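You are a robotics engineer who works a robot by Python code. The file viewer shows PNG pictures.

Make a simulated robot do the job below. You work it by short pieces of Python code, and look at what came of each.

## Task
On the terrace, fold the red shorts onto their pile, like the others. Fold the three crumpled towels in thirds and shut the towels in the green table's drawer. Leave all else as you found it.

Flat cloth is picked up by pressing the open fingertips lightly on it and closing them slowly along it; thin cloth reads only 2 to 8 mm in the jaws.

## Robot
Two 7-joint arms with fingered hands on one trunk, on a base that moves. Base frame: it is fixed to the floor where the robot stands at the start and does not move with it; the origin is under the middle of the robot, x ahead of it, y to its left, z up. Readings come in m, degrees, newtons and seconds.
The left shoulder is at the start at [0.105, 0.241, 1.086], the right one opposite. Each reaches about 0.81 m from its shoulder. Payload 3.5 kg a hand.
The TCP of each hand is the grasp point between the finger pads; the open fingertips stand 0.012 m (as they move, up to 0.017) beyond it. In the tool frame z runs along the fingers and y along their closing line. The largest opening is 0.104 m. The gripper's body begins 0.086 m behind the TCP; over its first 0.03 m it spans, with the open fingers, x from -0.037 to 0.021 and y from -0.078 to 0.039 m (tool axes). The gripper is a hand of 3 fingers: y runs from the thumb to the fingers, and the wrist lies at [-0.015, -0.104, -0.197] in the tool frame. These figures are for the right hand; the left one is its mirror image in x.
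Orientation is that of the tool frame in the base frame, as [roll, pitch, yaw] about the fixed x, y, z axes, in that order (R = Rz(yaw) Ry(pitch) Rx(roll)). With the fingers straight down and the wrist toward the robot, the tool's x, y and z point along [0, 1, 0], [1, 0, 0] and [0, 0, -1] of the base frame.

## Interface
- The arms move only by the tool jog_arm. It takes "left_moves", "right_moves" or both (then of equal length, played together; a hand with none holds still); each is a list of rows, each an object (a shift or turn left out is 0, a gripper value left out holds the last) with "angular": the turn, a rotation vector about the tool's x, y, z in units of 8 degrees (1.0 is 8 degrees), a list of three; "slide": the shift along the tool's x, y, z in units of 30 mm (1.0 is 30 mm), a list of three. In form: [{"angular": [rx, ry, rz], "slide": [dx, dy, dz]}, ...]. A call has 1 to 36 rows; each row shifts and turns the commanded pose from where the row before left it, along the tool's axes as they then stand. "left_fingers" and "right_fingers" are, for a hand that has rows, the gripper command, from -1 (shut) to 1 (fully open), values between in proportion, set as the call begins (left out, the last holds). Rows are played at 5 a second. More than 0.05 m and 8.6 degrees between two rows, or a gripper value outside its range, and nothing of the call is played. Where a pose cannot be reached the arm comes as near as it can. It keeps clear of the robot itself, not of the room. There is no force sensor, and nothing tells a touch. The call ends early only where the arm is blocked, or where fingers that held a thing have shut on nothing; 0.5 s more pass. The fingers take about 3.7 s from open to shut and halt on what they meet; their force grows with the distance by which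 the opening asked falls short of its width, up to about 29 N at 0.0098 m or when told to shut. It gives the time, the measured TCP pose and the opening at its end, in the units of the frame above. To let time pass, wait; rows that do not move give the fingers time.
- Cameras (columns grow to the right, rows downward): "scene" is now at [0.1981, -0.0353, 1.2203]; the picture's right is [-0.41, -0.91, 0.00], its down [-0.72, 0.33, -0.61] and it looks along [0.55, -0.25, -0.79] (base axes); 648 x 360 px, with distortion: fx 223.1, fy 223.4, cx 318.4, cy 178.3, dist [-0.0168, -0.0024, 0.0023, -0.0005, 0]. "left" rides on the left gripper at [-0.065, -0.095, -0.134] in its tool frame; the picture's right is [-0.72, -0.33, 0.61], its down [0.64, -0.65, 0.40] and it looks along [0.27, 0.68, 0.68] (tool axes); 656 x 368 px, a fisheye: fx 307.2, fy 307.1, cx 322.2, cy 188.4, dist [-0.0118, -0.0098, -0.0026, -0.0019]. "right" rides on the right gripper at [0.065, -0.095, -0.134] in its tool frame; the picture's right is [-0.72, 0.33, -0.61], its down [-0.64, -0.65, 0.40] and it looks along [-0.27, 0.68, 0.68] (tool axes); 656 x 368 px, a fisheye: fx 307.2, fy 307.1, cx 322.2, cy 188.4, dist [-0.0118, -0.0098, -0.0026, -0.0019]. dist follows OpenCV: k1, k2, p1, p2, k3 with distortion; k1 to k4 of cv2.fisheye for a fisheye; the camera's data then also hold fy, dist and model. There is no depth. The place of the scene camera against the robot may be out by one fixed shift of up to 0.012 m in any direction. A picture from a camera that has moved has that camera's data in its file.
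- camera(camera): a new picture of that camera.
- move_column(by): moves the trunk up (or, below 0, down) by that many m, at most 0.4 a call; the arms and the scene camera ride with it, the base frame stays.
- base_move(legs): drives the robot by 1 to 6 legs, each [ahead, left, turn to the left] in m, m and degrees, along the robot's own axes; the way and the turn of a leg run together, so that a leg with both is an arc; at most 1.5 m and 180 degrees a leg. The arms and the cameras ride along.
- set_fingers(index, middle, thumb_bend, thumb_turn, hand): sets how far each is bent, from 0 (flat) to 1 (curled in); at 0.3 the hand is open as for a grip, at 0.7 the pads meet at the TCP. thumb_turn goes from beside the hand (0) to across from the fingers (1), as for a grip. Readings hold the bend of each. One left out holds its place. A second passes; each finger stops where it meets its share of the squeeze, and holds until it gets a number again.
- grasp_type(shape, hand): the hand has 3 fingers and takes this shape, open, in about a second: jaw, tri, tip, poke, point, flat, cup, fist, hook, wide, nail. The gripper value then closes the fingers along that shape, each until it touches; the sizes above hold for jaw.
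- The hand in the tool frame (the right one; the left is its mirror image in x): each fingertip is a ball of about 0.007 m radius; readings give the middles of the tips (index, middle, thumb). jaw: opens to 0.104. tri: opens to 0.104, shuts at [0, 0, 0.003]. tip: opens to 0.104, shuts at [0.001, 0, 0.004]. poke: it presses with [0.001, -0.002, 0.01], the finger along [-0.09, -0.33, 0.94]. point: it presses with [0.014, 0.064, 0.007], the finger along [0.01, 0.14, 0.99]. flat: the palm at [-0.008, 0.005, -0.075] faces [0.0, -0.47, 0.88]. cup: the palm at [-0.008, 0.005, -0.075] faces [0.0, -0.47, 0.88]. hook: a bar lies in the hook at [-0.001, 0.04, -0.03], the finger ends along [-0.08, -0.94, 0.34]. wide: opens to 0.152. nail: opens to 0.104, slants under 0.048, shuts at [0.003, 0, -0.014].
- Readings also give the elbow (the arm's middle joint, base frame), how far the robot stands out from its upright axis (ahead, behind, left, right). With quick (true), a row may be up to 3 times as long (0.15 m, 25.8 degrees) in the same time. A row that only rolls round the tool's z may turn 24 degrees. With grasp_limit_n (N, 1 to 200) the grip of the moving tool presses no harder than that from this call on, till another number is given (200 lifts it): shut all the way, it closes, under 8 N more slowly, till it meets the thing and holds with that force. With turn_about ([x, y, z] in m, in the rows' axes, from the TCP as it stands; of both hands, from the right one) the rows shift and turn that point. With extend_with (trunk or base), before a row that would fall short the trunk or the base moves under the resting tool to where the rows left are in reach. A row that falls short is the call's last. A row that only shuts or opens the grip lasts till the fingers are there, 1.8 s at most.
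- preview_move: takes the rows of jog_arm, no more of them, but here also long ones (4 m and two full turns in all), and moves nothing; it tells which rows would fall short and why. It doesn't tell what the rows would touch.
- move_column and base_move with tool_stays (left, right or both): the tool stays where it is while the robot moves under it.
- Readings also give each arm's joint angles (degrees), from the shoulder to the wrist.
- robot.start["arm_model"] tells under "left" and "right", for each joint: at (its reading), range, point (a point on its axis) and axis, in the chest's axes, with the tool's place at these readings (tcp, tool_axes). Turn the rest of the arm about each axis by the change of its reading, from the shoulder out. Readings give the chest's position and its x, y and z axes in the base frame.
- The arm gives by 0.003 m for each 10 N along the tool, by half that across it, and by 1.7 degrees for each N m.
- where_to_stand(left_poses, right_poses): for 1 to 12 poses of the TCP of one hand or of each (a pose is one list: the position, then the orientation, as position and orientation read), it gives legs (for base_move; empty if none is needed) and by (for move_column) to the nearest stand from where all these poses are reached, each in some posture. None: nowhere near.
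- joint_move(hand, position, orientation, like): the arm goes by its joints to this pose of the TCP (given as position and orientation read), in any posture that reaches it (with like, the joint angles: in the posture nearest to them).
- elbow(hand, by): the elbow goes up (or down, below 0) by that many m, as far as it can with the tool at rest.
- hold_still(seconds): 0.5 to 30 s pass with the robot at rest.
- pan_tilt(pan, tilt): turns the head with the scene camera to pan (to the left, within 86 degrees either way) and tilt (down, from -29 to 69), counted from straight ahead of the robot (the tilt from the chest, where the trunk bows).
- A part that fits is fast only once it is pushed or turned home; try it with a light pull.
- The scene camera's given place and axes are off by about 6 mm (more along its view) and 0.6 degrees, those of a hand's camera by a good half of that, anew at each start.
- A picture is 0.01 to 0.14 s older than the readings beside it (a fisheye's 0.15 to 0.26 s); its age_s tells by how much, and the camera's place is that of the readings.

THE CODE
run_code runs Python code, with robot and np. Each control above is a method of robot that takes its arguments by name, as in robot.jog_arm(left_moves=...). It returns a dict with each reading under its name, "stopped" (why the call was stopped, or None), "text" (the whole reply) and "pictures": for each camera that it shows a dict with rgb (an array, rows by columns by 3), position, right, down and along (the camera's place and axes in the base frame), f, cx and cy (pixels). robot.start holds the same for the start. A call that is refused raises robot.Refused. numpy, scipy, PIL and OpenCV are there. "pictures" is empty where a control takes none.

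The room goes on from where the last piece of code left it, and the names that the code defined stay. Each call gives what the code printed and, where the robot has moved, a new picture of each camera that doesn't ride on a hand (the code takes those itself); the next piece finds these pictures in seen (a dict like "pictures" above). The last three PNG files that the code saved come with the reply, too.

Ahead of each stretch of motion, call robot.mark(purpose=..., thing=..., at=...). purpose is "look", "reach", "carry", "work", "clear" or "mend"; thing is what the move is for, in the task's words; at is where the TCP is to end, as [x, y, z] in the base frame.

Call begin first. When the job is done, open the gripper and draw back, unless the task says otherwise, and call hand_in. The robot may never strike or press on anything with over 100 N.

Request:
begin()

```text
The code runs in /workdir/runs/start0.
time_s: 0.0
left_position: [0.5654, -0.0468, 0.9606]
left_orientation: [-179.9, 0.0, 90.1]
left_gripper_width: 0.1036
left_shape: jaw
left_bend: [0.3, 0.3, 0.3, 0.97]
left_fingertips: [[-0.0062, 0.058, 0.0035], [0.0108, 0.0592, 0.0045], [0.0008, -0.059, 0.0024]]
left_joint angles: [104.4, 4.4, -77.3, 89.1, 53.3, -97.2, 78.2]
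left_elbow: [0.408, 0.236, 1.096]
right_position: [0.3535, -0.3939, 0.8066]
right_orientation: [-180.0, 0.1, 90.1]
right_gripper_width: 0.1036
right_shape: jaw
right_bend: [0.3, 0.3, 0.3, 0.97]
right_fingertips: [[0.0061, 0.0582, 0.0023], [-0.011, 0.0587, 0.0035], [-0.0003, -0.0592, 0.0024]]
right_joint angles: [-35.4, 50.3, 43.8, 143.7, 51.6, -68.2, 22.5]
right_elbow: [-0.016, -0.485, 0.955]
trunk travel left (down, up): [-0.185, 0.569]
robot x, y, heading: [0.0027, -0.0028, -0.0]
stands out: [0.64, 0.24, 0.3, 0.56]
chest position: [0.0856, -0.0, 1.091]
chest axes: [[0.9713, 0.0, -0.2377], [0.0, 1.0, 0.0], [0.2377, 0.0, 0.9713]]
head pan, tilt: [-24.4, 52.5]
at 0 s; pictures: scene
```

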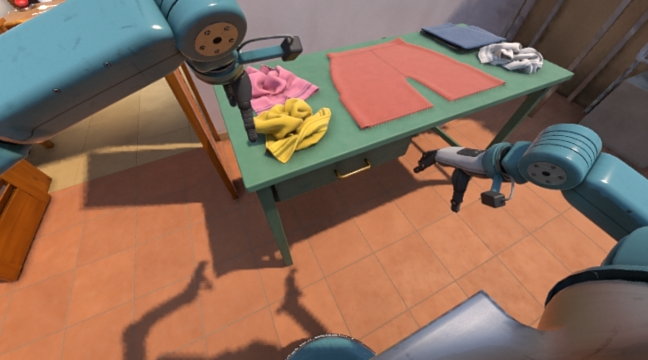

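```python
import numpy as np, cv2, json
from PIL import Image
print(robot.start.keys())
for k,v in robot.start.items():
    if k not in('pictures','text'): print(k, v)
def save(p,name,s=2):
    im=Image.fromarray(p['rgb']); im=im.resize((im.width*s,im.height*s),Image.LANCZOS); im.save(name)
for c in ['scene','left','right']:
    r=robot.camera(camera=c)
    p=r['pictures'][c]
    print(c,{k:v for k,v in p.items() if k!='rgb'})
    save(p,c+'.png',3 if c=='scene' else 2)
```

```text
dict_keys(['stopped', 'text', 'time_s', 'left_position', 'left_orientation', 'left_gripper_width', 'left_shape', 'left_bend', 'left_fingertips', 'left_joint angles', 'left_elbow', 'right_position', 'right_orientation', 'right_gripper_width', 'right_shape', 'right_bend', 'right_fingertips', 'right_joint angles', 'right_elbow', 'trunk travel left (down, up)', 'robot x, y, heading', 'stands out', 'chest position', 'chest axes', 'head pan, tilt', 'pictures', 'arm_model'])
stopped None
time_s 0.0
left_position [0.5654, -0.0468, 0.9606]
left_orientation [-179.9, 0.0, 90.1]
left_gripper_width 0.1036
left_shape jaw
left_bend [0.3, 0.3, 0.3, 0.97]
left_fingertips [[-0.0062, 0.058, 0.0035], [0.0108, 0.0592, 0.0045], [0.0008, -0.059, 0.0024]]
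left_joint angles [104.4, 4.4, -77.3, 89.1, 53.3, -97.2, 78.2]
left_elbow [0.408, 0.236, 1.096]
right_position [0.3535, -0.3939, 0.8066]
right_orientation [-180.0, 0.1, 90.1]
right_gripper_width 0.1036
right_shape jaw
right_bend [0.3, 0.3, 0.3, 0.97]
right_fingertips [[0.0061, 0.0582, 0.0023], [-0.011, 0.0587, 0.0035], [-0.0003, -0.0592, 0.0024]]
right_joint angles [-35.4, 50.3, 43.8, 143.7, 51.6, -68.2, 22.5]
right_elbow [-0.016, -0.485, 0.955]
trunk travel left (down, up) [-0.185, 0.569]
robot x, y, heading [0.0027, -0.0028, -0.0]
stands out [0.64, 0.24, 0.3, 0.56]
chest position [0.0856, -0.0, 1.091]
chest axes [[0.9713, 0.0, -0.2377], [0.0, 1.0, 0.0], [0.2377, 0.0, 0.9713]]
head pan, tilt [-24.4, 52.5]
arm_model {'left': {'at': [104.4, 4.42, -77.25, 89.07, 53.34, -97.16, 78.18], 'range': [[-66.0, 170.0], [-23.0, 147.0], [-147.0, 147.0], [2.0, 144.0], [-164.0, 164.0], [-115.0, 115.0], [-172.0, 172.0]], 'point': [[0.02, 0.1735, 0.0], [0.02, 0.2405, 0.0], [0.1074, 0.2475, 0.0224], [0.3118, 0.2358, 0.0815], [0.3425, 0.152, 0.1095], [0.3488, -0.0319, 0.1543], [0.3914, -0.0318, 0.1194]], 'axis': [[0.0, -1.0, 0.0], [-0.2487, 0.0, 0.9686], [-0.9657, -0.077, -0.248], [0.259, -0.22, -0.9405], [-0.0335, 0.9711, -0.2363], [-0.6197, -0.2057, -0.7574], [-0.7739, -0.0009, 0.6334]], 'slides': [False, False, False, False, False, False, False], 'tcp': [0.497, -0.0468, -0.0126], 'tool_axes': [[-0.0013, 1.0, -0.0002], [0.9715, 0.0013, 0.2369], [0.2369, 0.0001, -0.9715]]}, 'right': {'at': [-35.41, 50.31, 43.77, 143.66, 51.59, -68.22, 22.55], 'range': [[-66.0, 170.0], [-23.0, 147.0], [-147.0, 147.0], [2.0, 144.0], [-164.0, 164.0], [-115.0, 115.0], [-172.0, 172.0]], 'point': [[0.02, -0.1735, 0.0], [0.02, -0.2405, 0.0], [-0.0135, -0.3101, -0.0471], [-0.0658, -0.4853, -0.1566], [0.0225, -0.4767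, -0.1269], [0.1796, -0.409, -0.0458], [0.2222, -0.409, -0.0806]], 'axis': [[0.0, -1.0, 0.0], [-0.815, 0.0, 0.5794], [-0.3701, -0.7695, -0.5205], [-0.2419, -0.4612, 0.8537], [0.8296, 0.358, 0.4285], [0.244, -0.9227, 0.2984], [0.7741, 0.0, -0.633]], 'slides': [False, False, False, False, False, False, False], 'tcp': [0.3278, -0.3939, -0.2126], 'tool_axes': [[-0.0014, 1.0, -0.0017], [0.9714, 0.0018, 0.2373], [0.2373, -0.0013, -0.9714]]}}
scene {'position': array([ 0.1981, -0.0353,  1.2203]), 'right': array([-0.4127, -0.9109,  0.    ]), 'down': array([-0.7226,  0.3274, -0.6088]), 'along': array([ 0.5545, -0.2512, -0.7933]), 'f': 223.1, 'cx': 318.4, 'cy': 178.3, 'fy': 223.4, 'dist': array([-0.0168, -0.0024,  0.0023, -0.0005,  0.    ]), 'model': 'radial', 'age_s': 0.095}
left {'position': array([ 0.4703, -0.1105,  1.0949]), 'right': array([-0.326 , -0.7193, -0.6134]), 'down': array([-0.6531,  0.6405, -0.404 ]), 'along': array([ 0.6835,  0.269 , -0.6785]), 'f': 307.2, 'cx': 322.2, 'cy': 188.4, 'fy': 307.1, 'dist': array([-0.0118, -0.0098, -0.0026, -0.0019]), 'model': 'fisheye', 'age_s': 0.235}
right {'position': array([ 0.2585, -0.3289,  0.9408]), 'right': array([ 0.3267, -0.7181,  0.6144]), 'down': array([-0.652 , -0.6419, -0.4035]), 'along': array([ 0.6841, -0.2688, -0.678 ]), 'f': 307.2, 'cx': 322.2, 'cy': 188.4, 'fy': 307.1, 'dist': array([-0.0118, -0.0098, -0.0026, -0.0019]), 'model': 'fisheye', 'age_s': 0.207}
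at 0 s; pictures: scene.png, left.png, right.png
```

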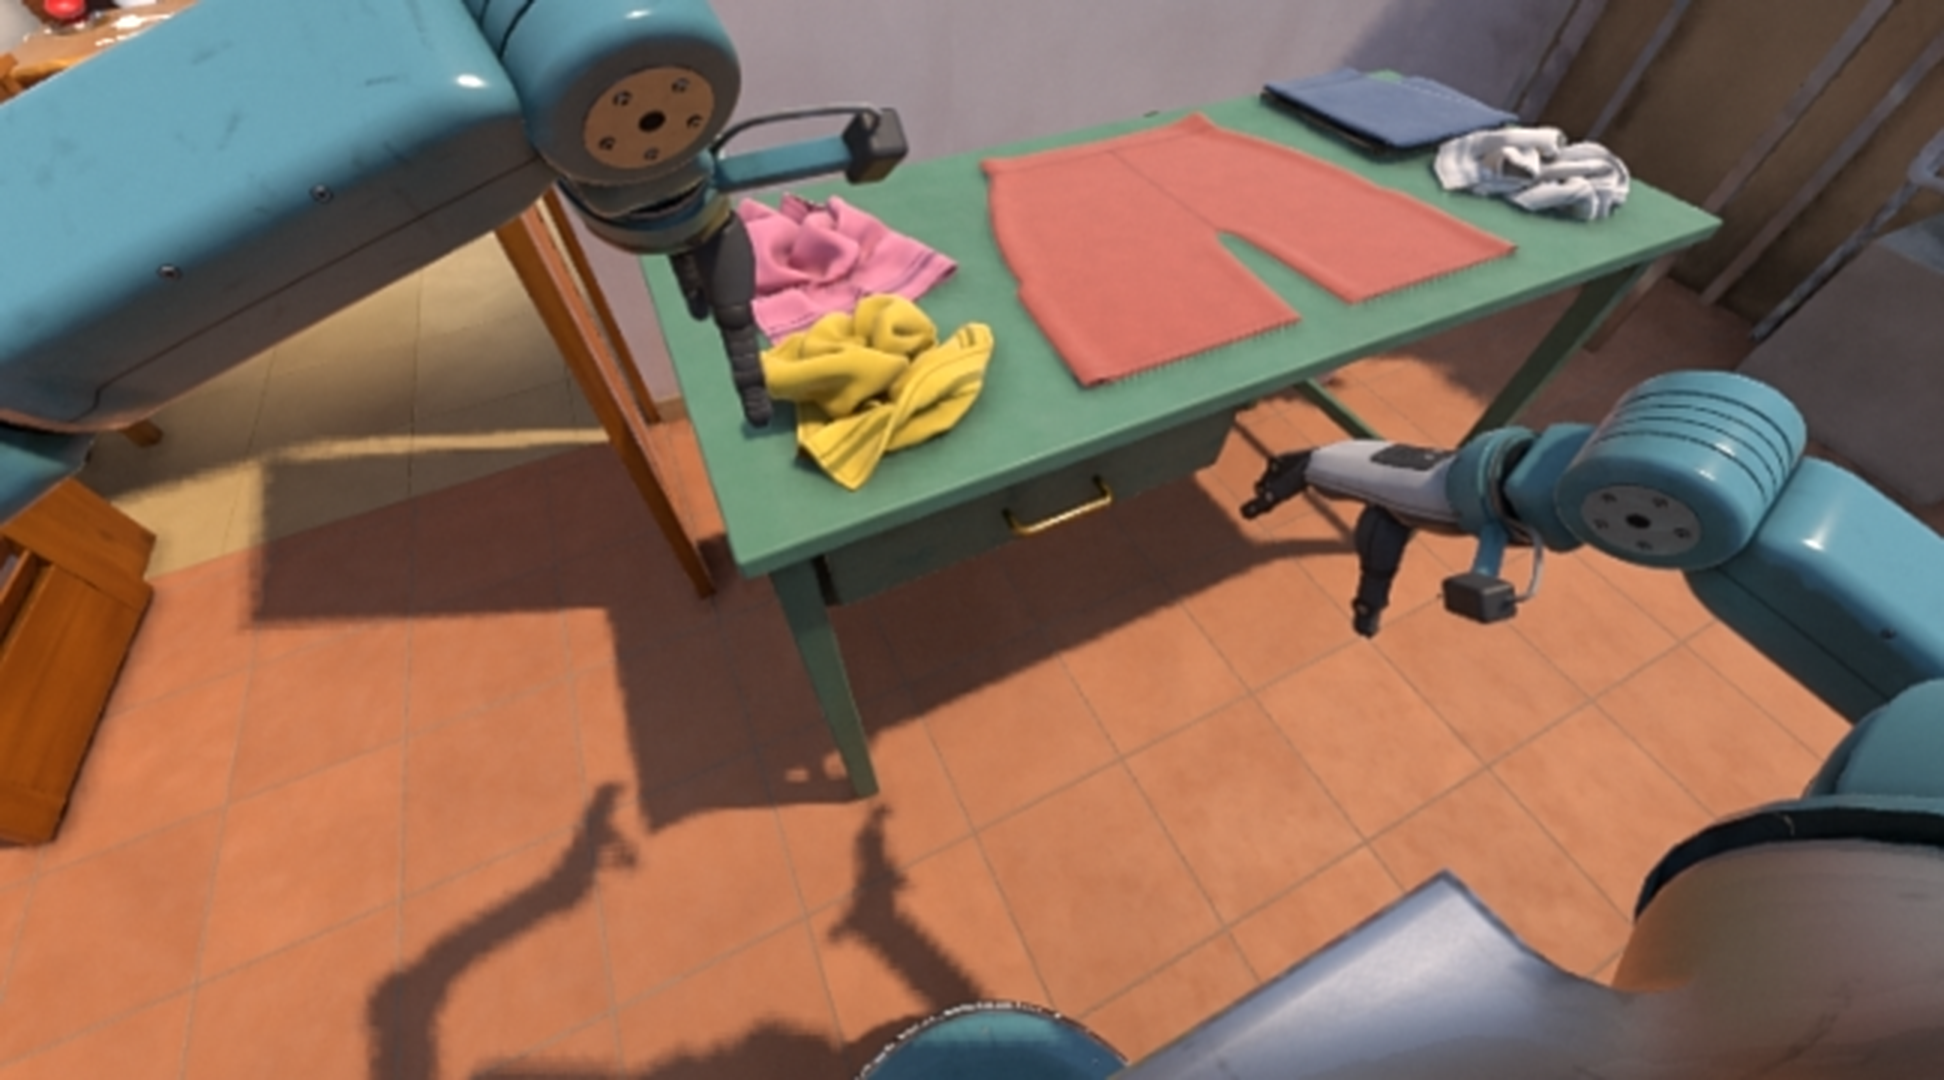

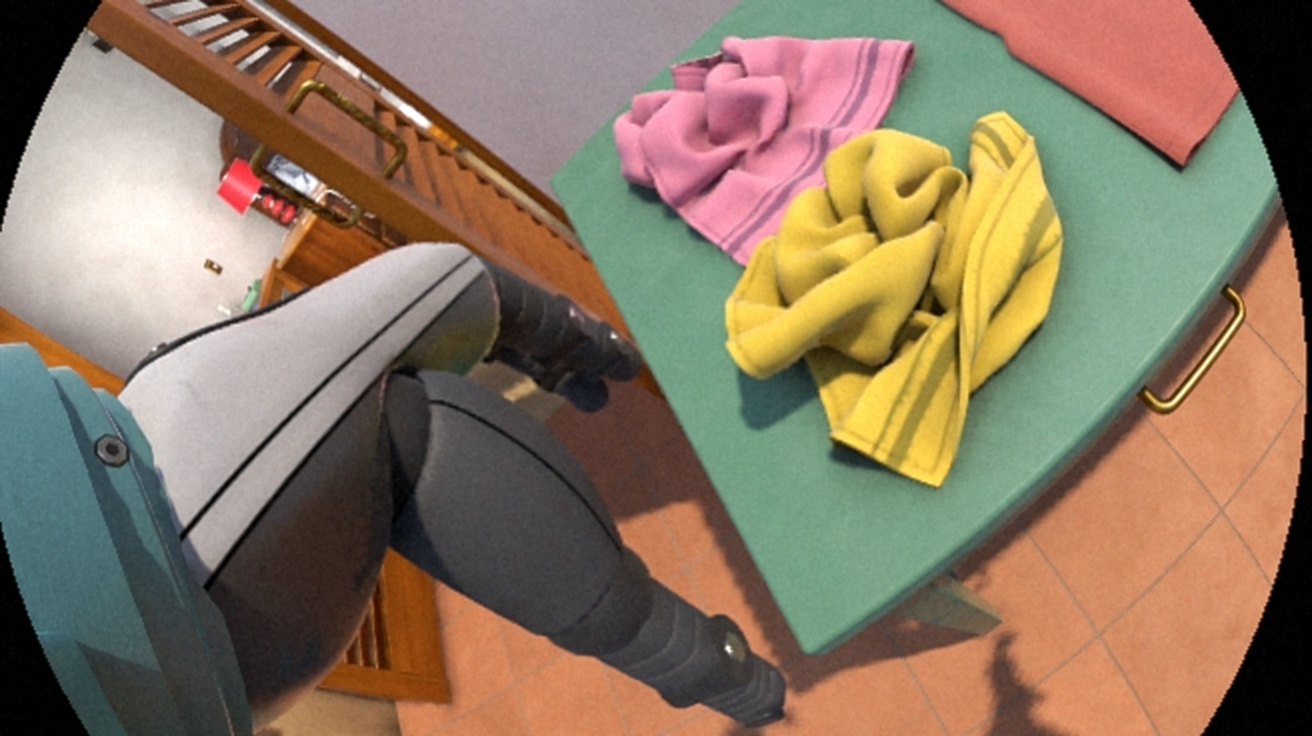

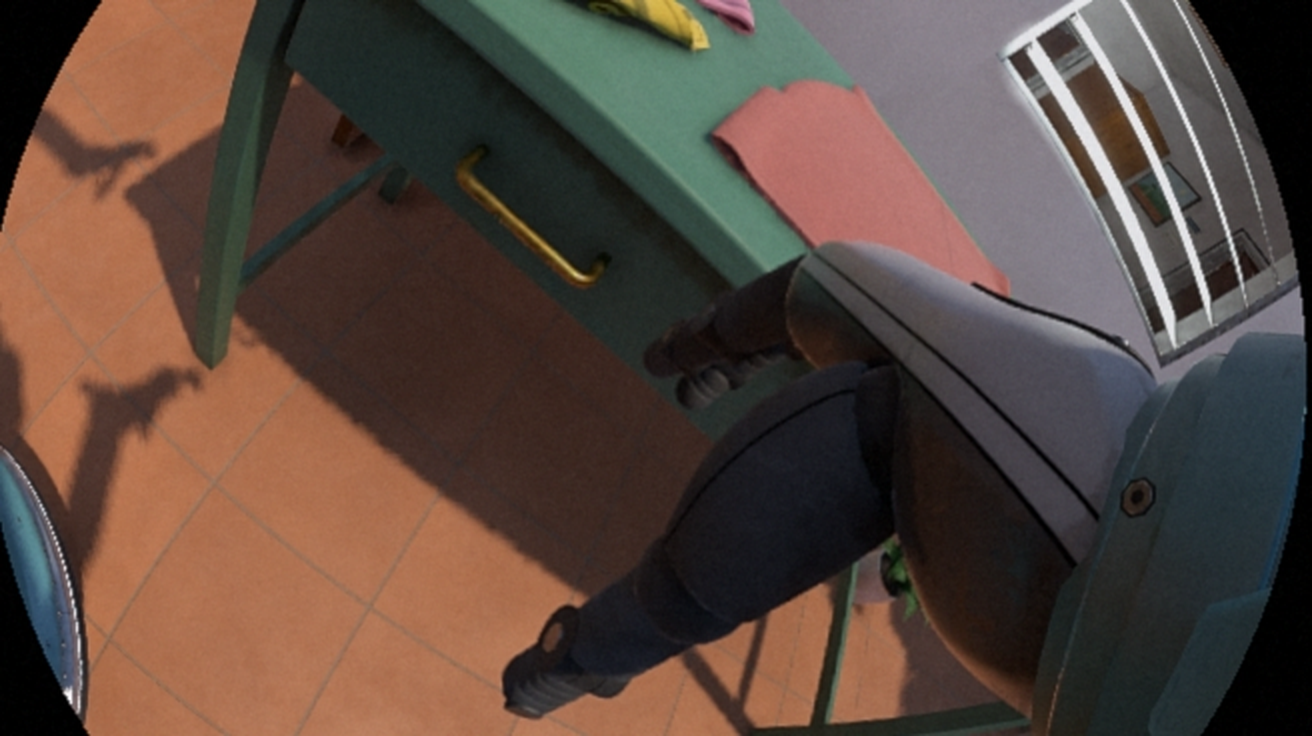

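```python
from scipy.spatial.transform import Rotation as Rot
def K(p): return np.array([[p['f'],0,p['cx']],[0,p.get('fy',p['f']),p['cy']],[0,0,1.]])
def Rm(p): return np.array([p['right'],p['down'],p['along']]).T
def ray(p,u,v):
    pt=np.array([[[u,v]]],float)
    if p['model']=='fisheye':
        xd=(u-p['cx'])/p['f']; yd=(v-p['cy'])/p['fy']; td=np.hypot(xd,yd); k=p['dist']; t=td
        for _ in range(20): t=td/(1+k[0]*t**2+k[1]*t**4+k[2]*t**6+k[3]*t**8)
        d=np.array([np.sin(t)*xd/max(td,1e-9),np.sin(t)*yd/max(td,1e-9),np.cos(t)])
    else:
        n=cv2.undistortPointsIter(pt,K(p),np.array(p['dist']),None,None,(3,50,1e-9))[0,0]
        d=np.array([n[0],n[1],1.])
    d=Rm(p)@d
    return np.array(p['position']),d/np.linalg.norm(d)
def hit(p,u,v,z):
    o,d=ray(p,u,v); return o+d*(z-o[2])/d[2]
def proj(p,X):
    X=np.atleast_2d(np.array(X,float)); c=(X-np.array(p['position']))@Rm(p); k=p['dist']
    if p['model']=='fisheye':
        r=np.hypot(c[:,0],c[:,1]); t=np.arctan2(r,c[:,2]); td=t*(1+k[0]*t**2+k[1]*t**4+k[2]*t**6+k[3]*t**8)
        x=td*c[:,0]/np.maximum(r,1e-9); y=td*c[:,1]/np.maximum(r,1e-9); bad=t>1.35
    else:
        z=np.maximum(c[:,2],1e-6); a=c[:,0]/z; b=c[:,1]/z; r2=a*a+b*b; f=1+k[0]*r2+k[1]*r2*r2+k[4]*r2**3
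        x=a*f+2*k[2]*a*b+k[3]*(r2+2*a*a); y=b*f+k[2]*(r2+2*b*b)+2*k[3]*a*b; bad=(c[:,2]<=0)|(r2>4)
    uv=np.stack([x*p['f']+p['cx'],y*p['fy']+p['cy']],1); uv[bad]=-1000
    return uv
def tri(*obs):
    A=np.zeros((3,3)); b=np.zeros(3); rs=[]
    for p,u,v in obs:
        o,d=ray(p,u,v); M=np.eye(3)-np.outer(d,d); A+=M; b+=M@o; rs.append((o,M))
    X=np.linalg.solve(A,b)
    return X.round(4),[round(float(np.linalg.norm(M@(X-o))),4) for o,M in rs]
def cam(c): return robot.camera(camera=c)['pictures'][c]
S0,L0,R0=cam('scene'),cam('left'),cam('right')
def q(p,u,v,s): return (p,(u+.5)/s-.5,(v+.5)/s-.5)
print('corner',tri(q(S0,742,566,3),q(L0,806,652,2)))
print('shorts corner',tri(q(S0,1085,385,3),q(L0,1184,166,2),q(R0,712,136,2)))
print('yellow corner',tri(q(S0,855,489,3),q(L0,938,486,2)))
print('yellow corner2',tri(q(S0,985,326,3),q(L0,1000,113,2),q(R0,706,46,2)))
print('pink corner',tri(q(S0,957,267,3),q(L0,912,43,2),q(R0,752,32,2)))
print('handle L',tri(q(S0,1020,531,3),q(L0,1162,410,2),q(R0,462,172,2)))
print('handle R',tri(q(S0,1108,499,3),q(L0,1241,309,2),q(R0,586,283,2)))
print('handle Lb',tri(q(S0,1008,514,3),q(R0,482,152,2)))
print('handle Rb',tri(q(S0,1097,481,3),q(R0,604,260,2)))
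print('leg',tri(q(S0,868,796,3),q(R0,211,367,2)))
print('drawer bl',tri(q(S0,836,604,3),q(R0,287,62,2)))
```

```text
corner (array([ 0.5462, -0.0034,  0.7867]), [0.0032, 0.0032])
shorts corner (array([ 0.613 , -0.3601,  0.7874]), [0.0055, 0.0027, 0.0029])
yellow corner (array([ 0.5748, -0.1091,  0.7984]), [0.0032, 0.0032])
yellow corner2 (array([ 0.7461, -0.3143,  0.784 ]), [0.0054, 0.0017, 0.0039])
pink corner (array([ 0.8575, -0.3314,  0.7915]), [0.004, 0.0015, 0.0039])
handle L (array([ 0.5465, -0.2617,  0.6859]), [0.0047, 0.0029, 0.0025])
handle R (array([ 0.5481, -0.3674,  0.6839]), [0.004, 0.0025, 0.0019])
handle Lb (array([ 0.5693, -0.261 ,  0.69  ]), [0.003, 0.003])
handle Rb (array([ 0.5718, -0.3684,  0.6891]), [0.0029, 0.0029])
leg (array([ 0.5888, -0.04  , -0.0095]), [0.0016, 0.0016])
drawer bl (array([ 0.5842, -0.0722,  0.6192]), [0.0037, 0.0037])
at 0 s; pictures: none, as the robot has not moved
```

```python
ZT=0.785
def top(p,name=None,z=None,xr=(0.45,1.25),yr=(0.1,-1.7),ppm=1000,grid=0.1,marks=()):
    z=ZT if z is None else z
    H=int(round((xr[1]-xr[0])*ppm)); W=int(round((yr[0]-yr[1])*ppm))
    xs=xr[1]-np.arange(H)/ppm; ys=yr[0]-np.arange(W)/ppm
    X,Y=np.meshgrid(xs,ys,indexing='ij')
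    uv=proj(p,np.stack([X.ravel(),Y.ravel(),np.full(X.size,z)],1)).astype(np.float32)
    im=cv2.remap(p['rgb'],uv[:,0].reshape(H,W),uv[:,1].reshape(H,W),cv2.INTER_CUBIC)
    raw=im.copy()
    if grid:
        ov=im.copy()
        for x in np.arange(np.ceil(xr[0]/grid),np.floor(xr[1]/grid)+1)*grid:
            r=int(round((xr[1]-x)*ppm)); cv2.line(ov,(0,r),(W,r),(255,255,255),1); cv2.putText(im,'%.2f'%x,(2,r-3),0,0.5,(255,255,0),1);cv2.putText(ov,'%.2f'%x,(2,r-3),0,0.5,(255,255,0),1)
        for y in np.arange(np.ceil(yr[1]/grid),np.floor(yr[0]/grid)+1)*grid:
            c=int(round((yr[0]-y)*ppm)); cv2.line(ov,(c,0),(c,H),(255,255,255),1); cv2.putText(im,'%.2f'%y,(c+2,14),0,0.5,(255,255,0),1);cv2.putText(ov,'%.2f'%y,(c+2,14),0,0.5,(255,255,0),1)
        im=cv2.addWeighted(im,0.7,ov,0.3,0)
    for m in marks:
        cv2.circle(im,(int((yr[0]-m[1])*ppm),int((xr[1]-m[0])*ppm)),5,(0,255,255),1)
    if name: Image.fromarray(im).save(name)
    return raw
def crop(p,name,u0,v0,u1,v1,s=6):
    im=Image.fromarray(p['rgb'][v0:v1,u0:u1]); im.resize((im.width*s,im.height*s),Image.BICUBIC).save(name)
top(S0,'t.png');
crop(S0,'c.png',400,10,590,100,8)
for n,(u,v) in dict(FL=(742,566),FR=(1721,221),BR=(1400,72)).items(): print(n,hit(*q(S0,u,v,3),ZT))
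print(hit(*q(L0,552,180,2),ZT))
```

```text
FL [ 0.54526802 -0.00597124  0.785     ]
FR [ 0.56827186 -1.35369084  0.785     ]
BR [ 1.1482174  -1.36467218  0.785     ]
[1.13399189 0.00598929 0.785     ]
at 0 s; pictures: t.png, c.png
```

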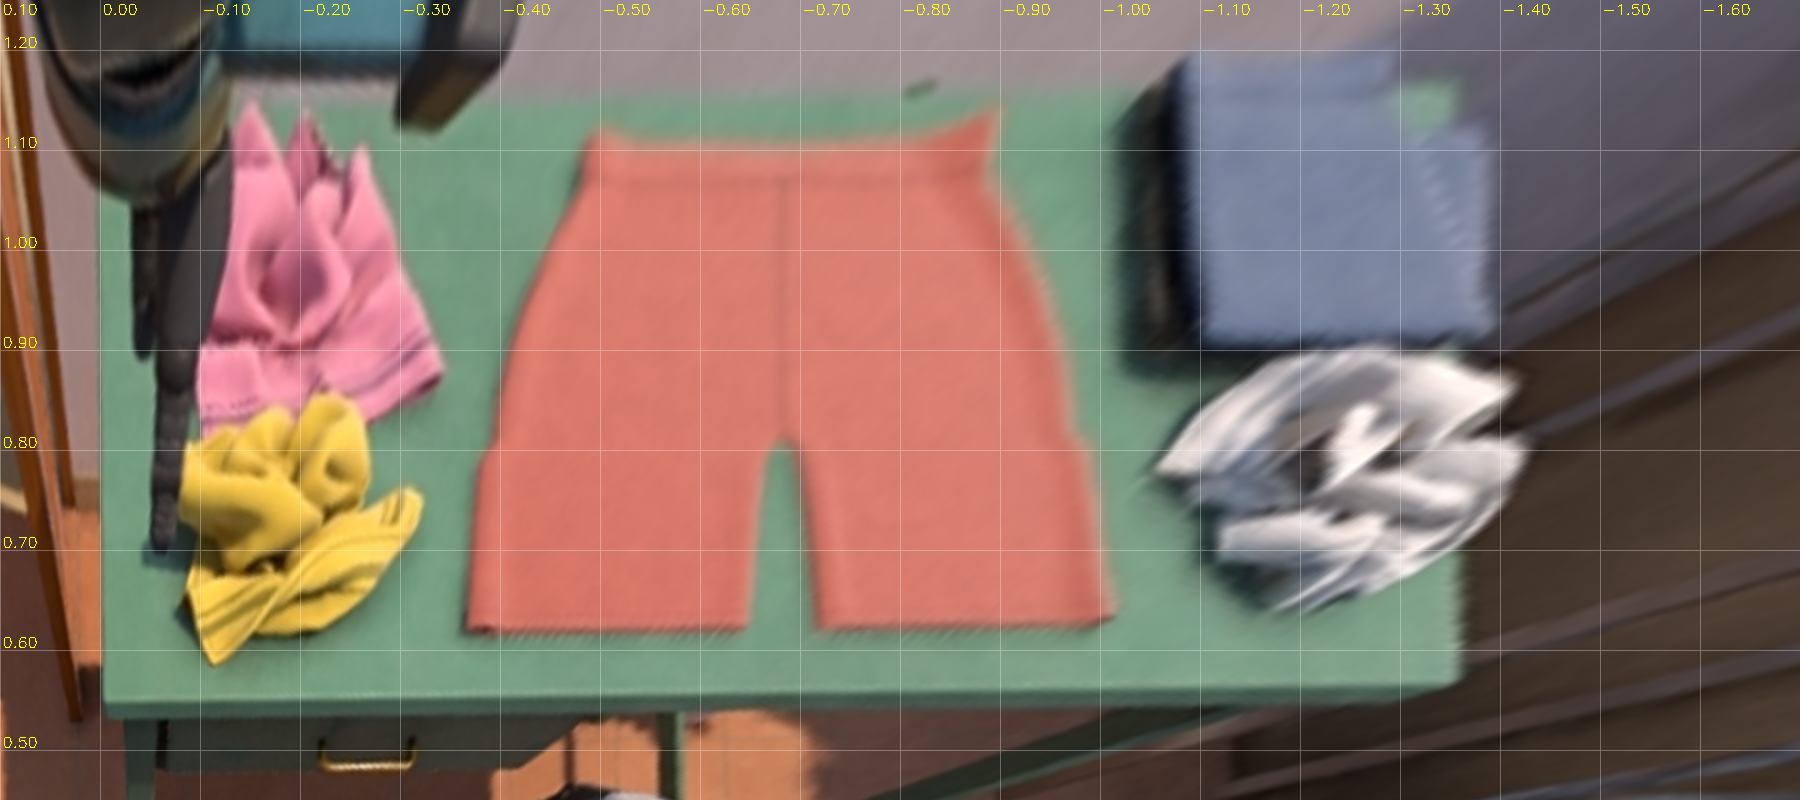

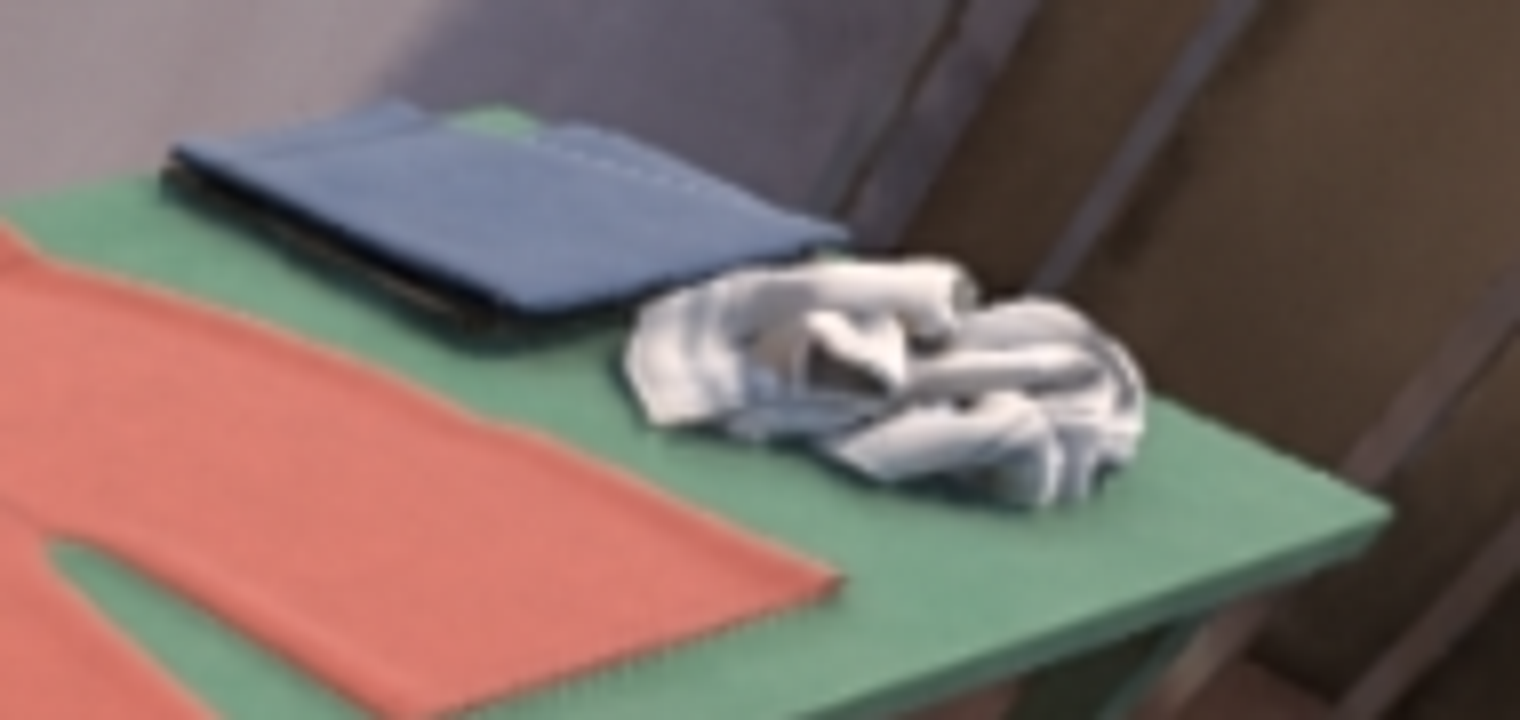

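```python
def show(r,keys=None):
    for k,v in r.items():
        if k in('pictures','text','arm_model'): continue
        if keys is None or any(s in k for s in keys): print(k,v)
robot.mark(purpose='look',thing='floor in front of the green table',at=[0.3535,-0.3939,0.8066])
r=robot.pan_tilt(pan=-62,tilt=42)
S1=cam('scene'); save(S1,'s.png',3)
for lp,rp in [([[1.10,-0.50,0.80,180,0,90],[1.10,-0.87,0.80,180,0,90]],[[0.65,-0.39,0.80,180,0,90],[0.65,-0.98,0.8,180,0,90]]),
              ([[0.65,-0.39,0.80,180,0,90],[0.65,-0.98,0.8,180,0,90]],[[1.10,-0.50,0.80,180,0,90],[1.10,-0.87,0.80,180,0,90]])]:
    r=robot.where_to_stand(left_poses=lp,right_poses=rp); print(r['text'])
```

```text
legs: [[0.45, -0.675, 0.0], [0.0, 0.0, -90.0]]
by: 0.1
legs: [[0.45, -0.75, 0.0], [0.0, 0.0, 90.0]]
by: 0.1
at 1 s; pictures: scene, s.png
```

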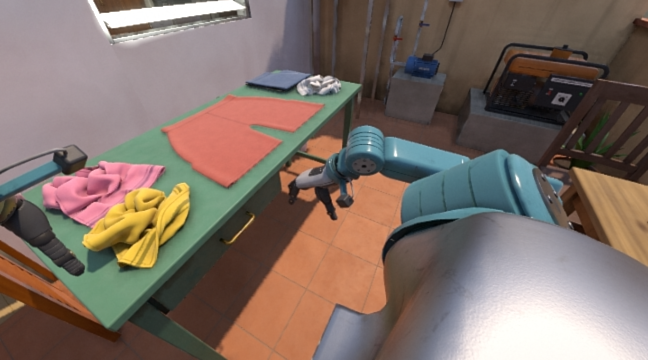

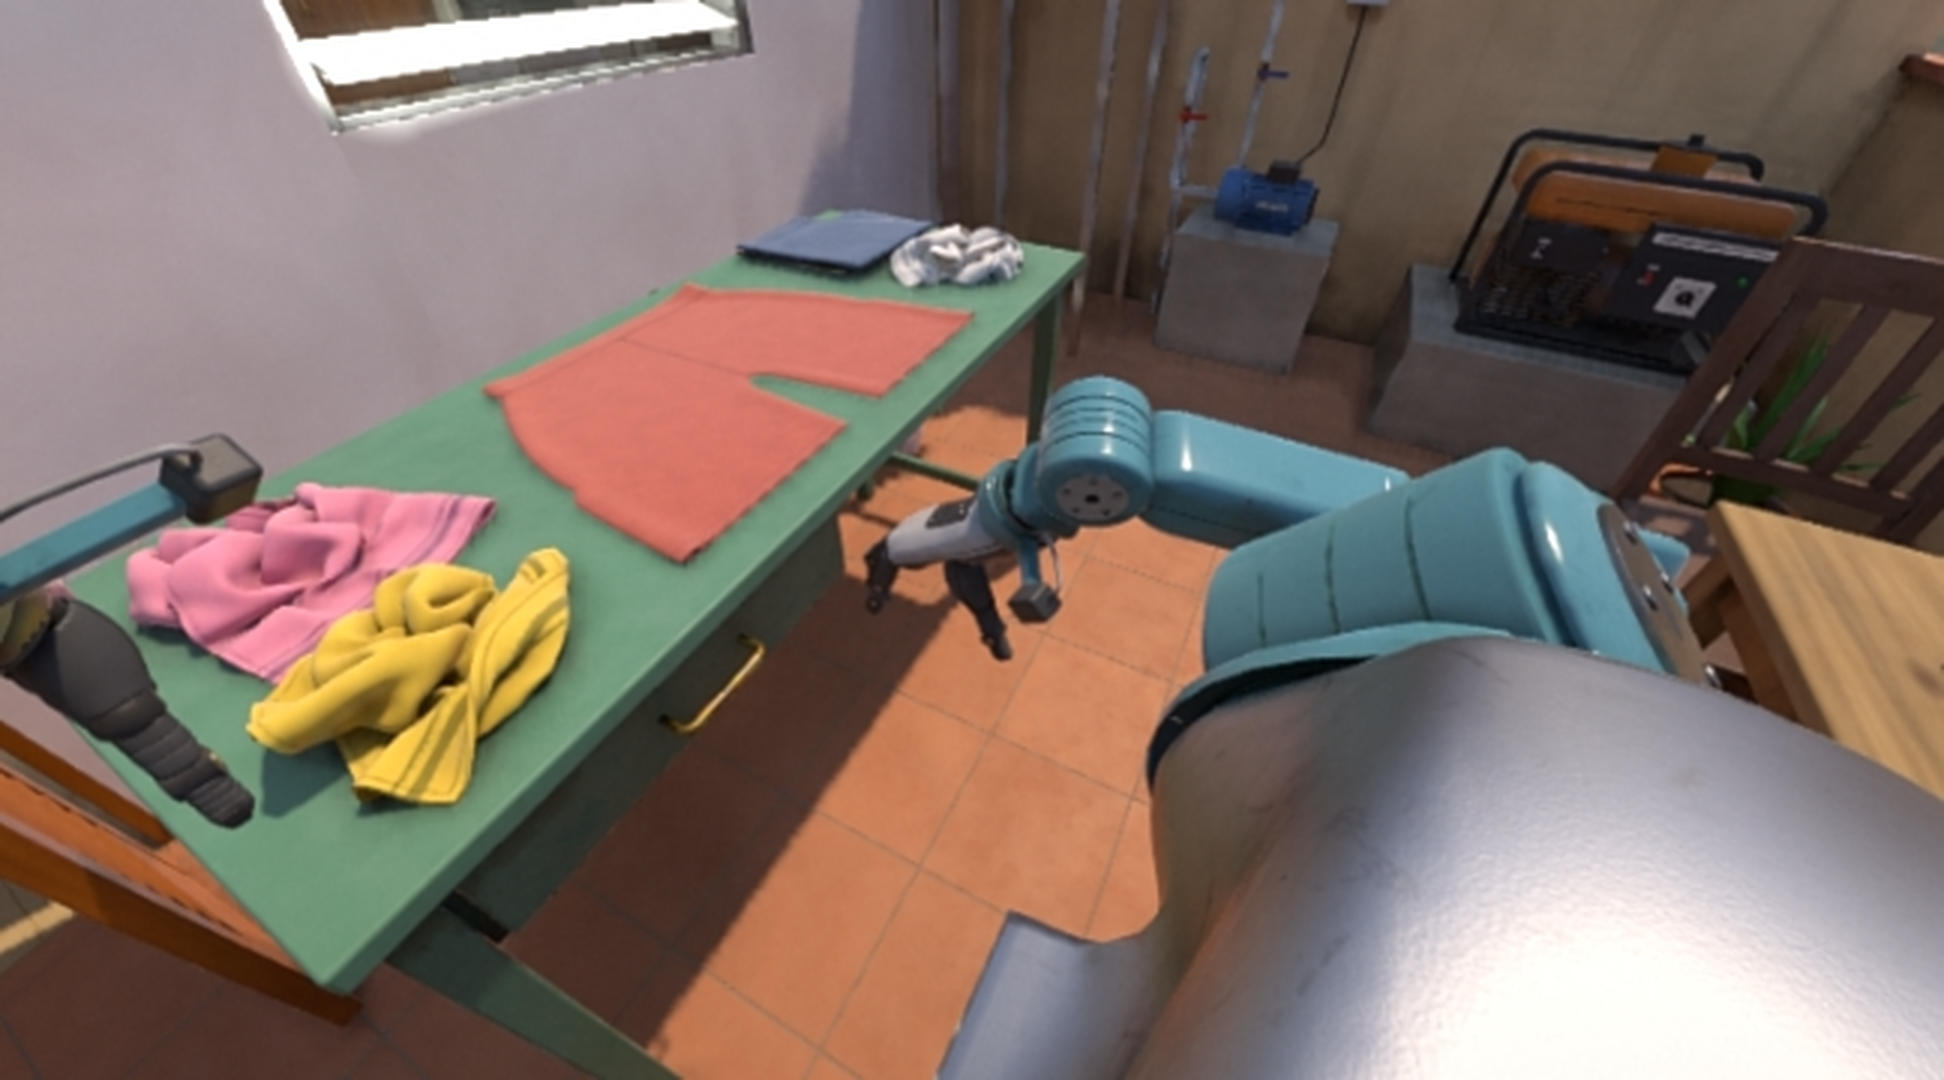

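```python
print('wood table corner',hit(*q(S1,1717,503,3),0.75),hit(*q(S1,1860,770,3),0.75))
print('chair',hit(*q(S1,1795,240,3),0.92),hit(*q(S1,1615,500,3),0.45))
print('block',hit(*q(S1,1160,345,3),0),hit(*q(S1,1285,372,3),0),hit(*q(S1,1370,428,3),0))
print('wall',hit(*q(S1,1100,292,3),0),hit(*q(S0,680,420,3),0),hit(*q(S0,650,425,3),0))
for z in (0.1,0.2,0.3,0.4): print('base',z,hit(*q(S0,990,1003,3),z),hit(*q(S0,860,1075,3),z),hit(*q(S0,1125,1062,3),z))
AM=robot.start['arm_model']
def fk(hand,qd):
    m=AM[hand]; R=np.eye(3); t=np.zeros(3); pts=[]; axs=[]
    for i in range(7):
        a=np.array(m['axis'][i]); a=a/np.linalg.norm(a); p=np.array(m['point'][i])
        pts.append(R@p+t); axs.append(R@a)
        th=np.radians(qd[i]-m['at'][i]); Kx=np.array([[0,-a[2],a[1]],[a[2],0,-a[0]],[-a[1],a[0],0]])
        Ri=np.eye(3)+np.sin(th)*Kx+(1-np.cos(th))*Kx@Kx
        t=R@(p-Ri@p)+t; R=R@Ri
    return R@np.array(m['tcp'])+t, R@np.array(m['tool_axes']).T, np.array(pts), np.array(axs)
for h in('left','right'):
    p,R,pts,ax=fk(h,[0,0,0,2,0,0,0]); print(h,p.round(3),'\n',R.round(2),'\n',pts.round(3),'\n',ax.round(2))
for pose in ([1.10,-0.50,0.80,180,0,90],[1.10,-0.50,0.80,180,0,0],[1.10,-0.50,0.80,180,0,45]):
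    print(robot.where_to_stand(left_poses=[pose])['text'])
```

```text
wood table corner [-0.35012975 -1.04477415  0.75      ] [-0.36105977 -0.6620565   0.75      ]
chair [-0.48589755 -1.61210728  0.92      ] [-0.4863276 -1.5461456  0.45     ]
block [ 0.62791996 -2.71394793  0.        ] [ 0.14353191 -2.72163796  0.        ] [-0.17065775 -2.44829847  0.        ]
wall [ 1.02242001 -3.12021248  0.        ] [1.70937494 0.08734682 0.        ] [1.72328453 0.16348348 0.        ]
base 0.1 [ 0.22360539 -0.0983044   0.1       ] [0.22338856 0.09157631 0.1       ] [ 0.09075267 -0.23261075  0.1       ]
base 0.2 [ 0.22132873 -0.09268051  0.2       ] [0.22113126 0.0802511  0.2       ] [ 0.10033469 -0.21499843  0.2       ]
base 0.3 [ 0.21905208 -0.08705663  0.3       ] [0.21887395 0.06892589 0.3       ] [ 0.1099167  -0.19738612  0.3       ]
base 0.4 [ 0.21677542 -0.08143274  0.4       ] [0.21661665 0.05760069 0.4       ] [ 0.11949872 -0.17977381  0.4       ]
left [ 0.002  0.225 -0.802] 
 [[-0.    0.82 -0.57]
 [ 1.   -0.   -0.  ]
 [-0.   -0.57 -0.82]] 
 [[ 0.02   0.174  0.   ]
 [ 0.02   0.24   0.   ]
 [ 0.02   0.241 -0.09 ]
 [ 0.049  0.241 -0.302]
 [ 0.023  0.241 -0.392]
 [ 0.03   0.24  -0.581]
 [ 0.032  0.24  -0.636]] 
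 [[ 0.   -1.    0.  ]
 [ 1.    0.    0.  ]
 [-0.    0.    1.  ]
 [-0.   -1.    0.  ]
 [-0.04  0.    1.  ]
 [-0.   -1.    0.  ]
 [-0.04  0.    1.  ]]
right [ 0.002 -0.225 -0.802] 
 [[-0.    0.82 -0.57]
 [ 1.    0.    0.  ]
 [ 0.   -0.57 -0.82]] 
 [[ 0.02  -0.174  0.   ]
 [ 0.02  -0.24   0.   ]
 [ 0.02  -0.24  -0.09 ]
 [ 0.049 -0.24  -0.302]
 [ 0.023 -0.24  -0.392]
 [ 0.03  -0.241 -0.581]
 [ 0.032 -0.241 -0.636]] 
 [[ 0.   -1.    0.  ]
 [-1.    0.   -0.  ]
 [-0.    0.   -1.  ]
 [-0.   -1.   -0.  ]
 [ 0.03  0.   -1.  ]
 [-0.   -1.   -0.  ]
 [ 0.03  0.   -1.  ]]
legs: [[0.375, -0.45, 0.0], [0.0, 0.0, -30.0]]
by: 0.0
legs: [[0.375, -0.375, 0.0], [0.0, 0.0, -60.0]]
by: 0.0
legs: [[0.375, -0.525, 0.0], [0.0, 0.0, -30.0]]
by: 0.0
at 1 s; pictures: scene
```

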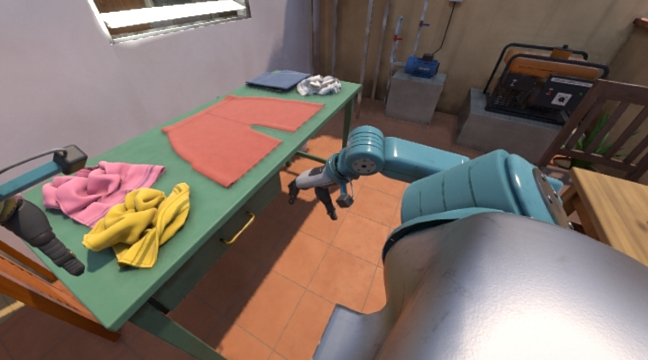

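```python
ST={}
def upd(r):
    for k,v in r.items():
        if k not in('pictures','text'): ST[k]=v
    return r
upd(robot.camera(camera='scene')); print(ST.keys())
def Rof(o): return Rot.from_euler('xyz',o,degrees=True).as_matrix()
def rpy(R): return Rot.from_matrix(R).as_euler('xyz',degrees=True)
def pose(h): return np.array(ST[h+'_position']),Rof(ST[h+'_orientation'])
def row(p0,R0,p1,R1):
    return {'slide':list(map(float,R0.T@(np.array(p1)-p0)/0.03)),'angular':list(map(float,np.degrees(Rot.from_matrix(R0.T@R1).as_rotvec())/8))}
p0,Ra=pose('left')
for x in (0.74,0.78,0.82,0.86,0.9,0.95,1.0):
    r=robot.preview_move(left_moves=[row(p0,Ra,[x,0.24,0.8],Ra)]); print(x,r['text'])
```

```text
dict_keys(['stopped', 'taken'])
Traceback (most recent call last):
  File "code6", line 13, in <module>
    p0,Ra=pose('left')
          ~~~~^^^^^^^^
  File "code6", line 10, in pose
    def pose(h): return np.array(ST[h+'_position']),Rof(ST[h+'_orientation'])
                                 ~~^^^^^^^^^^^^^^^
KeyError: 'left_position'
at 1 s; pictures: none, as the robot has not moved
```

```python
upd(robot.start)
p0,Ra=pose('left')
for x in (0.74,0.78,0.82,0.86,0.9,0.95,1.0):
    r=robot.preview_move(left_moves=[row(p0,Ra,[x,0.24,0.8],Ra)]); print(x,r['text'])
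print(r.keys())
```

```text
0.74 every row is in reach
left fingertips at the last pose, as now bent (base frame): [[0.798, 0.234, 0.797], [0.799, 0.251, 0.796], [0.681, 0.24, 0.798]]
0.78 every row is in reach
left fingertips at the last pose, as now bent (base frame): [[0.838, 0.234, 0.797], [0.839, 0.251, 0.796], [0.721, 0.24, 0.798]]
0.82 left hand would fall short: row 1 (row 1: the arm is stretched; short by 0.052 m and 0.0 degrees; the last pose is in reach with the trunk moved by -0.1 m; with extend_with the robot looks for a place from which the rows are in reach)
left fingertips at the last pose, as now bent (base frame): [[0.878, 0.234, 0.797], [0.879, 0.251, 0.796], [0.761, 0.24, 0.798]]
0.86 left hand would fall short: row 1 (row 1: the arm is stretched; short by 0.109 m and 0.0 degrees; no clear posture reaches the last pose from here; it does with the base 0.1 m ahead and 0.0 to the left and the trunk moved by -0.15; with extend_with the robot looks for a place from which the rows are in reach)
left fingertips at the last pose, as now bent (base frame): [[0.918, 0.234, 0.797], [0.919, 0.251, 0.796], [0.801, 0.24, 0.798]]
0.9 left hand would fall short: row 1 (row 1: the arm is stretched; short by 0.161 m and 0.0 degrees; no clear posture reaches the last pose from here; it does with the base 0.1 m ahead and 0.0 to the left and the trunk moved by -0.15; with extend_with the robot looks for a place from which the rows are in reach)
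left fingertips at the last pose, as now bent (base frame): [[0.958, 0.234, 0.797], [0.959, 0.251, 0.796], [0.841, 0.24, 0.798]]
0.95 left hand would fall short: row 1 (row 1: the arm is stretched; short by 0.222 m and 0.0 degrees; no clear posture reaches the last pose from here; it does with the base 0.2 m ahead and 0.0 to the left and the trunk moved by -0.15; with extend_with the robot looks for a place from which the rows are in reach)
left fingertips at the last pose, as now bent (base frame): [[1.008, 0.234, 0.797], [1.009, 0.251, 0.796], [0.891, 0.24, 0.798]]
1.0 left hand would fall short: row 1 (row 1: the arm is stretched; short by 0.278 m and 0.0 degrees; no clear posture reaches the last pose from here; it does with the base 0.2 m ahead and 0.0 to the left and the trunk moved by -0.15; with extend_with the robot looks for a place from which the rows are in reach)
left fingertips at the last pose, as now bent (base frame): [[1.058, 0.234, 0.797], [1.059, 0.251, 0.796], [0.941, 0.24, 0.799]]
dict_keys(['stopped', 'text', 'left hand would fall short', 'left fingertips at the last pose, as now bent (base frame)', 'pictures'])
at 1 s; pictures: scene
```

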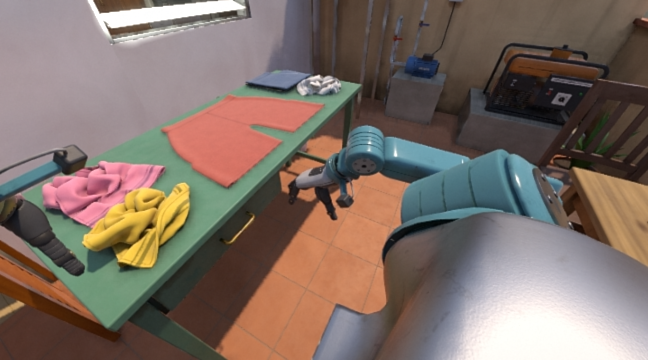

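```python
from scipy.spatial.transform import Slerp
def Rz(a): return Rot.from_euler('z',a,degrees=True).as_matrix()
def Rd(psi,pitch=0,side=0):
    # fingers down; tool y at azimuth psi; pitch>0 swings the tips toward tool +y; side>0 swings the tips toward tool +x
    c,s=np.cos(np.radians(psi)),np.sin(np.radians(psi))
    R=np.array([[-s,c,0],[c,s,0],[0,0,-1.]]).T
    return R@Rot.from_euler('x',-pitch,degrees=True).as_matrix()@Rot.from_euler('y',side,degrees=True).as_matrix()
def base(): return np.array(ST['robot x, y, heading'])
def to_cur(stand,p,R):
    b=base(); Rr=Rz(b[2]-stand[2]); p=np.array(p,float)
    return Rr@(p-[stand[0],stand[1],0])+[b[0],b[1],0],Rr@R
def seq_rows(h,wps,stand=None):
    p,R=pose(h); out=[]
    for p1,R1 in wps:
        if stand is not None: p1,R1=to_cur(stand,p1,R1)
        out.append(row(p,R,p1,R1)); p,R=np.array(p1,float),R1
    return out
def prev(L=None,R=None,stand=None):
    kw={}
    if L: kw['left_moves']=seq_rows('left',L,stand)
    if R: kw['right_moves']=seq_rows('right',R,stand)
    t=robot.preview_move(**kw)['text']
    return ' | '.join(l for l in t.split('\n') if 'fingertips at' not in l)
def wristd(h,stand,p,R):
    sh=np.array([stand[0],stand[1],0])+Rz(stand[2])@np.array([0.105,0.241 if h=='left' else -0.241,1.086])
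    w=np.array(p)+R@np.array([0.015 if h=='left' else -0.015,-0.104,-0.197])
    return round(float(np.linalg.norm(w-sh)),3)
print(S1['right'],S1['along'],S1['position'])
for st in [(0.33,-0.45,15),(0.33,-0.52,25),(0.33,-0.55,30),(0.33,-0.6,35),(0.33,-0.65,45)]:
    Lp=([0.645,-0.385,0.8],Rd(-70)); Rp=([1.075,-0.495,0.8],Rd(70))
    print(st,wristd('left',st,*Lp),wristd('right',st,*Rp),prev([([0.645,-0.385,0.92],Rd(-70)),Lp],[([1.05,-0.495,0.92],Rd(70)),Rp],st))
for st in [(0.33,-0.95,15),(0.33,-1.0,25),(0.33,-1.05,30),(0.33,-1.1,35),(0.33,-1.15,45)]:
    Lp=([0.645,-0.99,0.81],Rd(-70)); Rp=([1.075,-0.88,0.81],Rd(60))
    print(st,wristd('left',st,*Lp),wristd('right',st,*Rp),prev([([0.645,-0.9,0.92],Rd(-70)),Lp],[([1.05,-0.8,0.92],Rd(60)),Rp],st))
```

```text
[-0.8822 -0.4708  0.    ] [ 0.35   -0.6557 -0.669 ] [ 0.1659 -0.0855  1.237 ]
(0.33, -0.45, 15) 0.285 0.57 every row is in reach
(0.33, -0.52, 25) 0.314 0.543 every row is in reach
(0.33, -0.55, 30) 0.335 0.531 every row is in reach
(0.33, -0.6, 35) 0.362 0.526 every row is in reach
(0.33, -0.65, 45) 0.418 0.509 every row is in reach
(0.33, -0.95, 15) 0.331 0.576 left hand would fall short: row 2 (row 2: the arm would meet the robot's body; short by 0.087 m and 0.0 degrees; the last pose is in reach with the trunk moved by 0.05 m; with extend_with the robot looks for a place from which the rows are in reach)
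(0.33, -1.0, 25) 0.345 0.551 left hand would fall short: row 2 (row 2: the arm would meet the robot's body; short by 0.016 m and 0.0 degrees; the last pose is in reach with the trunk moved by 0.05 m; with extend_with the robot looks for a place from which the rows are in reach)
(0.33, -1.05, 30) 0.347 0.551 every row is in reach
(0.33, -1.1, 35) 0.357 0.553 every row is in reach
(0.33, -1.15, 45) 0.398 0.54 every row is in reach
at 1 s; pictures: scene
```

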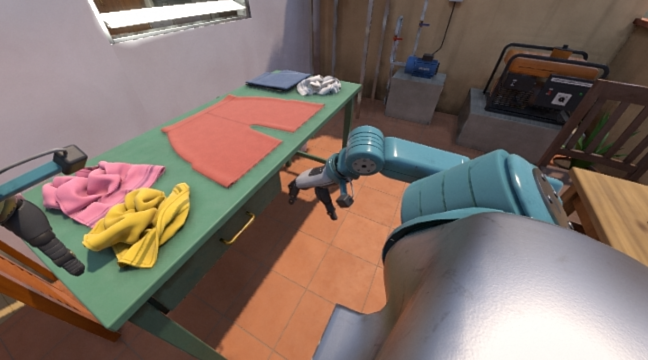

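```python
from scipy.interpolate import PchipInterpolator
CMD={}
def sync(h=None):
    for k in ([h] if h else ['left','right']): CMD[k]=pose(k)
sync()
def g_of(w): return float(np.clip(w/0.052-1,-1,1))
def curve(h,wps,smooth=True):
    P=[CMD[h][0]]+[np.array(w[0],float) for w in wps]; Rs=[CMD[h][1]]
    for w in wps: Rs.append(Rs[-1] if w[1] is None else w[1])
    d=[max(np.linalg.norm(P[i+1]-P[i])/0.05,np.degrees(Rot.from_matrix(Rs[i].T@Rs[i+1]).magnitude())/8.6,1e-3) for i in range(len(P)-1)]
    return np.array(P),Rs,np.array(d)
def plan(L=None,R=None,v=0.8,n=None,ease=True,smooth=True):
    hs={h:curve(h,w) for h,w in(('left',L),('right',R)) if w}
    same=len(hs)==2 and len(L)==len(R)
    if same:
        d=np.maximum(hs['left'][2],hs['right'][2]); hs={h:(a,b,d) for h,(a,b,_) in hs.items()}
    tot=max(c[2].sum() for c in hs.values())
    N=n or max(1,int(np.ceil(tot/v))+(1 if ease and tot/v>2 else 0))
    while True:
        w=np.ones(N)
        if ease and N>3: w[0]=w[-1]=0.5
        s=np.cumsum(w)/w.sum(); out={}; ok=True
        for h,(P,Rs,d) in hs.items():
            t=np.r_[0,np.cumsum(d)]/d.sum(); t[-1]=1; ss=np.clip(s,0,1)
            pp=PchipInterpolator(t,P)(ss) if smooth and len(P)>2 else np.stack([np.interp(ss,t,P[:,i]) for i in range(3)],1)
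            rr=Slerp(t,Rot.from_matrix(np.array(Rs)))(ss).as_matrix()
            out[h]=list(zip(pp,rr))
            for r_ in rows_of(h,out[h]):
                if np.linalg.norm(r_['slide'])*0.03>0.0495 or np.linalg.norm(r_['angular'])*8>8.5: ok=False
        if ok: return out
        N+=1
def rows_of(h,seq):
    p,R=CMD[h]; out=[]
    for p1,R1 in seq: out.append(row(p,R,p1,R1)); p,R=p1,R1
    return out
def rep(hs=('left','right')):
    for h in hs:
        p,R=pose(h); print(h,p,ST[h+'_orientation'],'w',ST[h+'_gripper_width'],'err mm',((p-CMD[h][0])*1000).round(1),'elbow',ST[h+'_elbow'],'q',ST[h+'_joint angles'])
def play(seqs,lw=None,rw=None,check=True,quiet=False,**kw):
    N=len(next(iter(seqs.values()))); r=None
    for i in range(0,N,36):
        a={h+'_moves':rows_of(h,s[i:i+36]) for h,s in seqs.items()}
        if check:
            t=robot.preview_move(**a)['text']
            if 'every row is in reach' not in t: print('NOT PLAYED:',t); return None
        if lw is not None and 'left' in seqs: a['left_fingers']=g_of(lw)
        if rw is not None and 'right' in seqs: a['right_fingers']=g_of(rw)
        r=upd(robot.jog_arm(**a,**kw))
        for h,s in seqs.items(): CMD[h]=s[i:i+36][-1]
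        if r['stopped']: print('STOPPED',r['stopped']); sync(); break
    if not quiet: rep(tuple(seqs))
    return r
def go(L=None,R=None,v=0.8,n=None,ease=True,smooth=True,**kw): return play(plan(L,R,v,n,ease,smooth),**kw)
def drive(x,y,hd,**kw):
    b=base(); d=(Rz(-b[2])@[x-b[0],y-b[1],0])[:2]; th=np.radians(hd-b[2])
    if abs(th)>1e-3: d=np.linalg.solve(np.array([[np.sin(th),np.cos(th)-1],[1-np.cos(th),np.sin(th)]])/th,d)
    r=upd(robot.base_move(legs=[[float(d[0]),float(d[1]),float(hd-b[2])]],**kw)); sync(); print('base',base(),r['stopped']); return r
st=(0.33,-0.80,40)
print(prev([([0.645,-0.385,0.92],Rd(-70)),([0.645,-0.385,0.8],Rd(-70)),([0.645,-0.55,0.92],Rd(-70))],[([1.05,-0.495,0.92],Rd(70)),([1.085,-0.495,0.8],Rd(70)),([1.085,-0.56,0.89],Rd(70))],st))
print(prev([([0.645,-0.81,0.92],Rd(-70)),([0.645,-0.99,0.81],Rd(-70))],[([1.085,-0.82,0.89],Rd(70)),([1.085,-0.88,0.81],Rd(70))],(0.33,-1.06,40)))
Lp=to_cur(st,[0.645,-0.385,0.92],Rd(-70)); Rp=to_cur(st,[1.06,-0.495,0.92],Rd(70)); print(Lp[0],Rp[0])
```

```text
right hand would fall short: row 2, 3 (row 2: the arm is stretched; short by 0.051 m and 0.0 degrees; another posture of the arm reaches the last pose; with extend_with the robot looks for a place from which the rows are in reach)
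every row is in reach
[0.51076086 0.11263035 0.92      ] [ 0.75796266 -0.2383914   0.92      ]
at 1 s; pictures: scene
```

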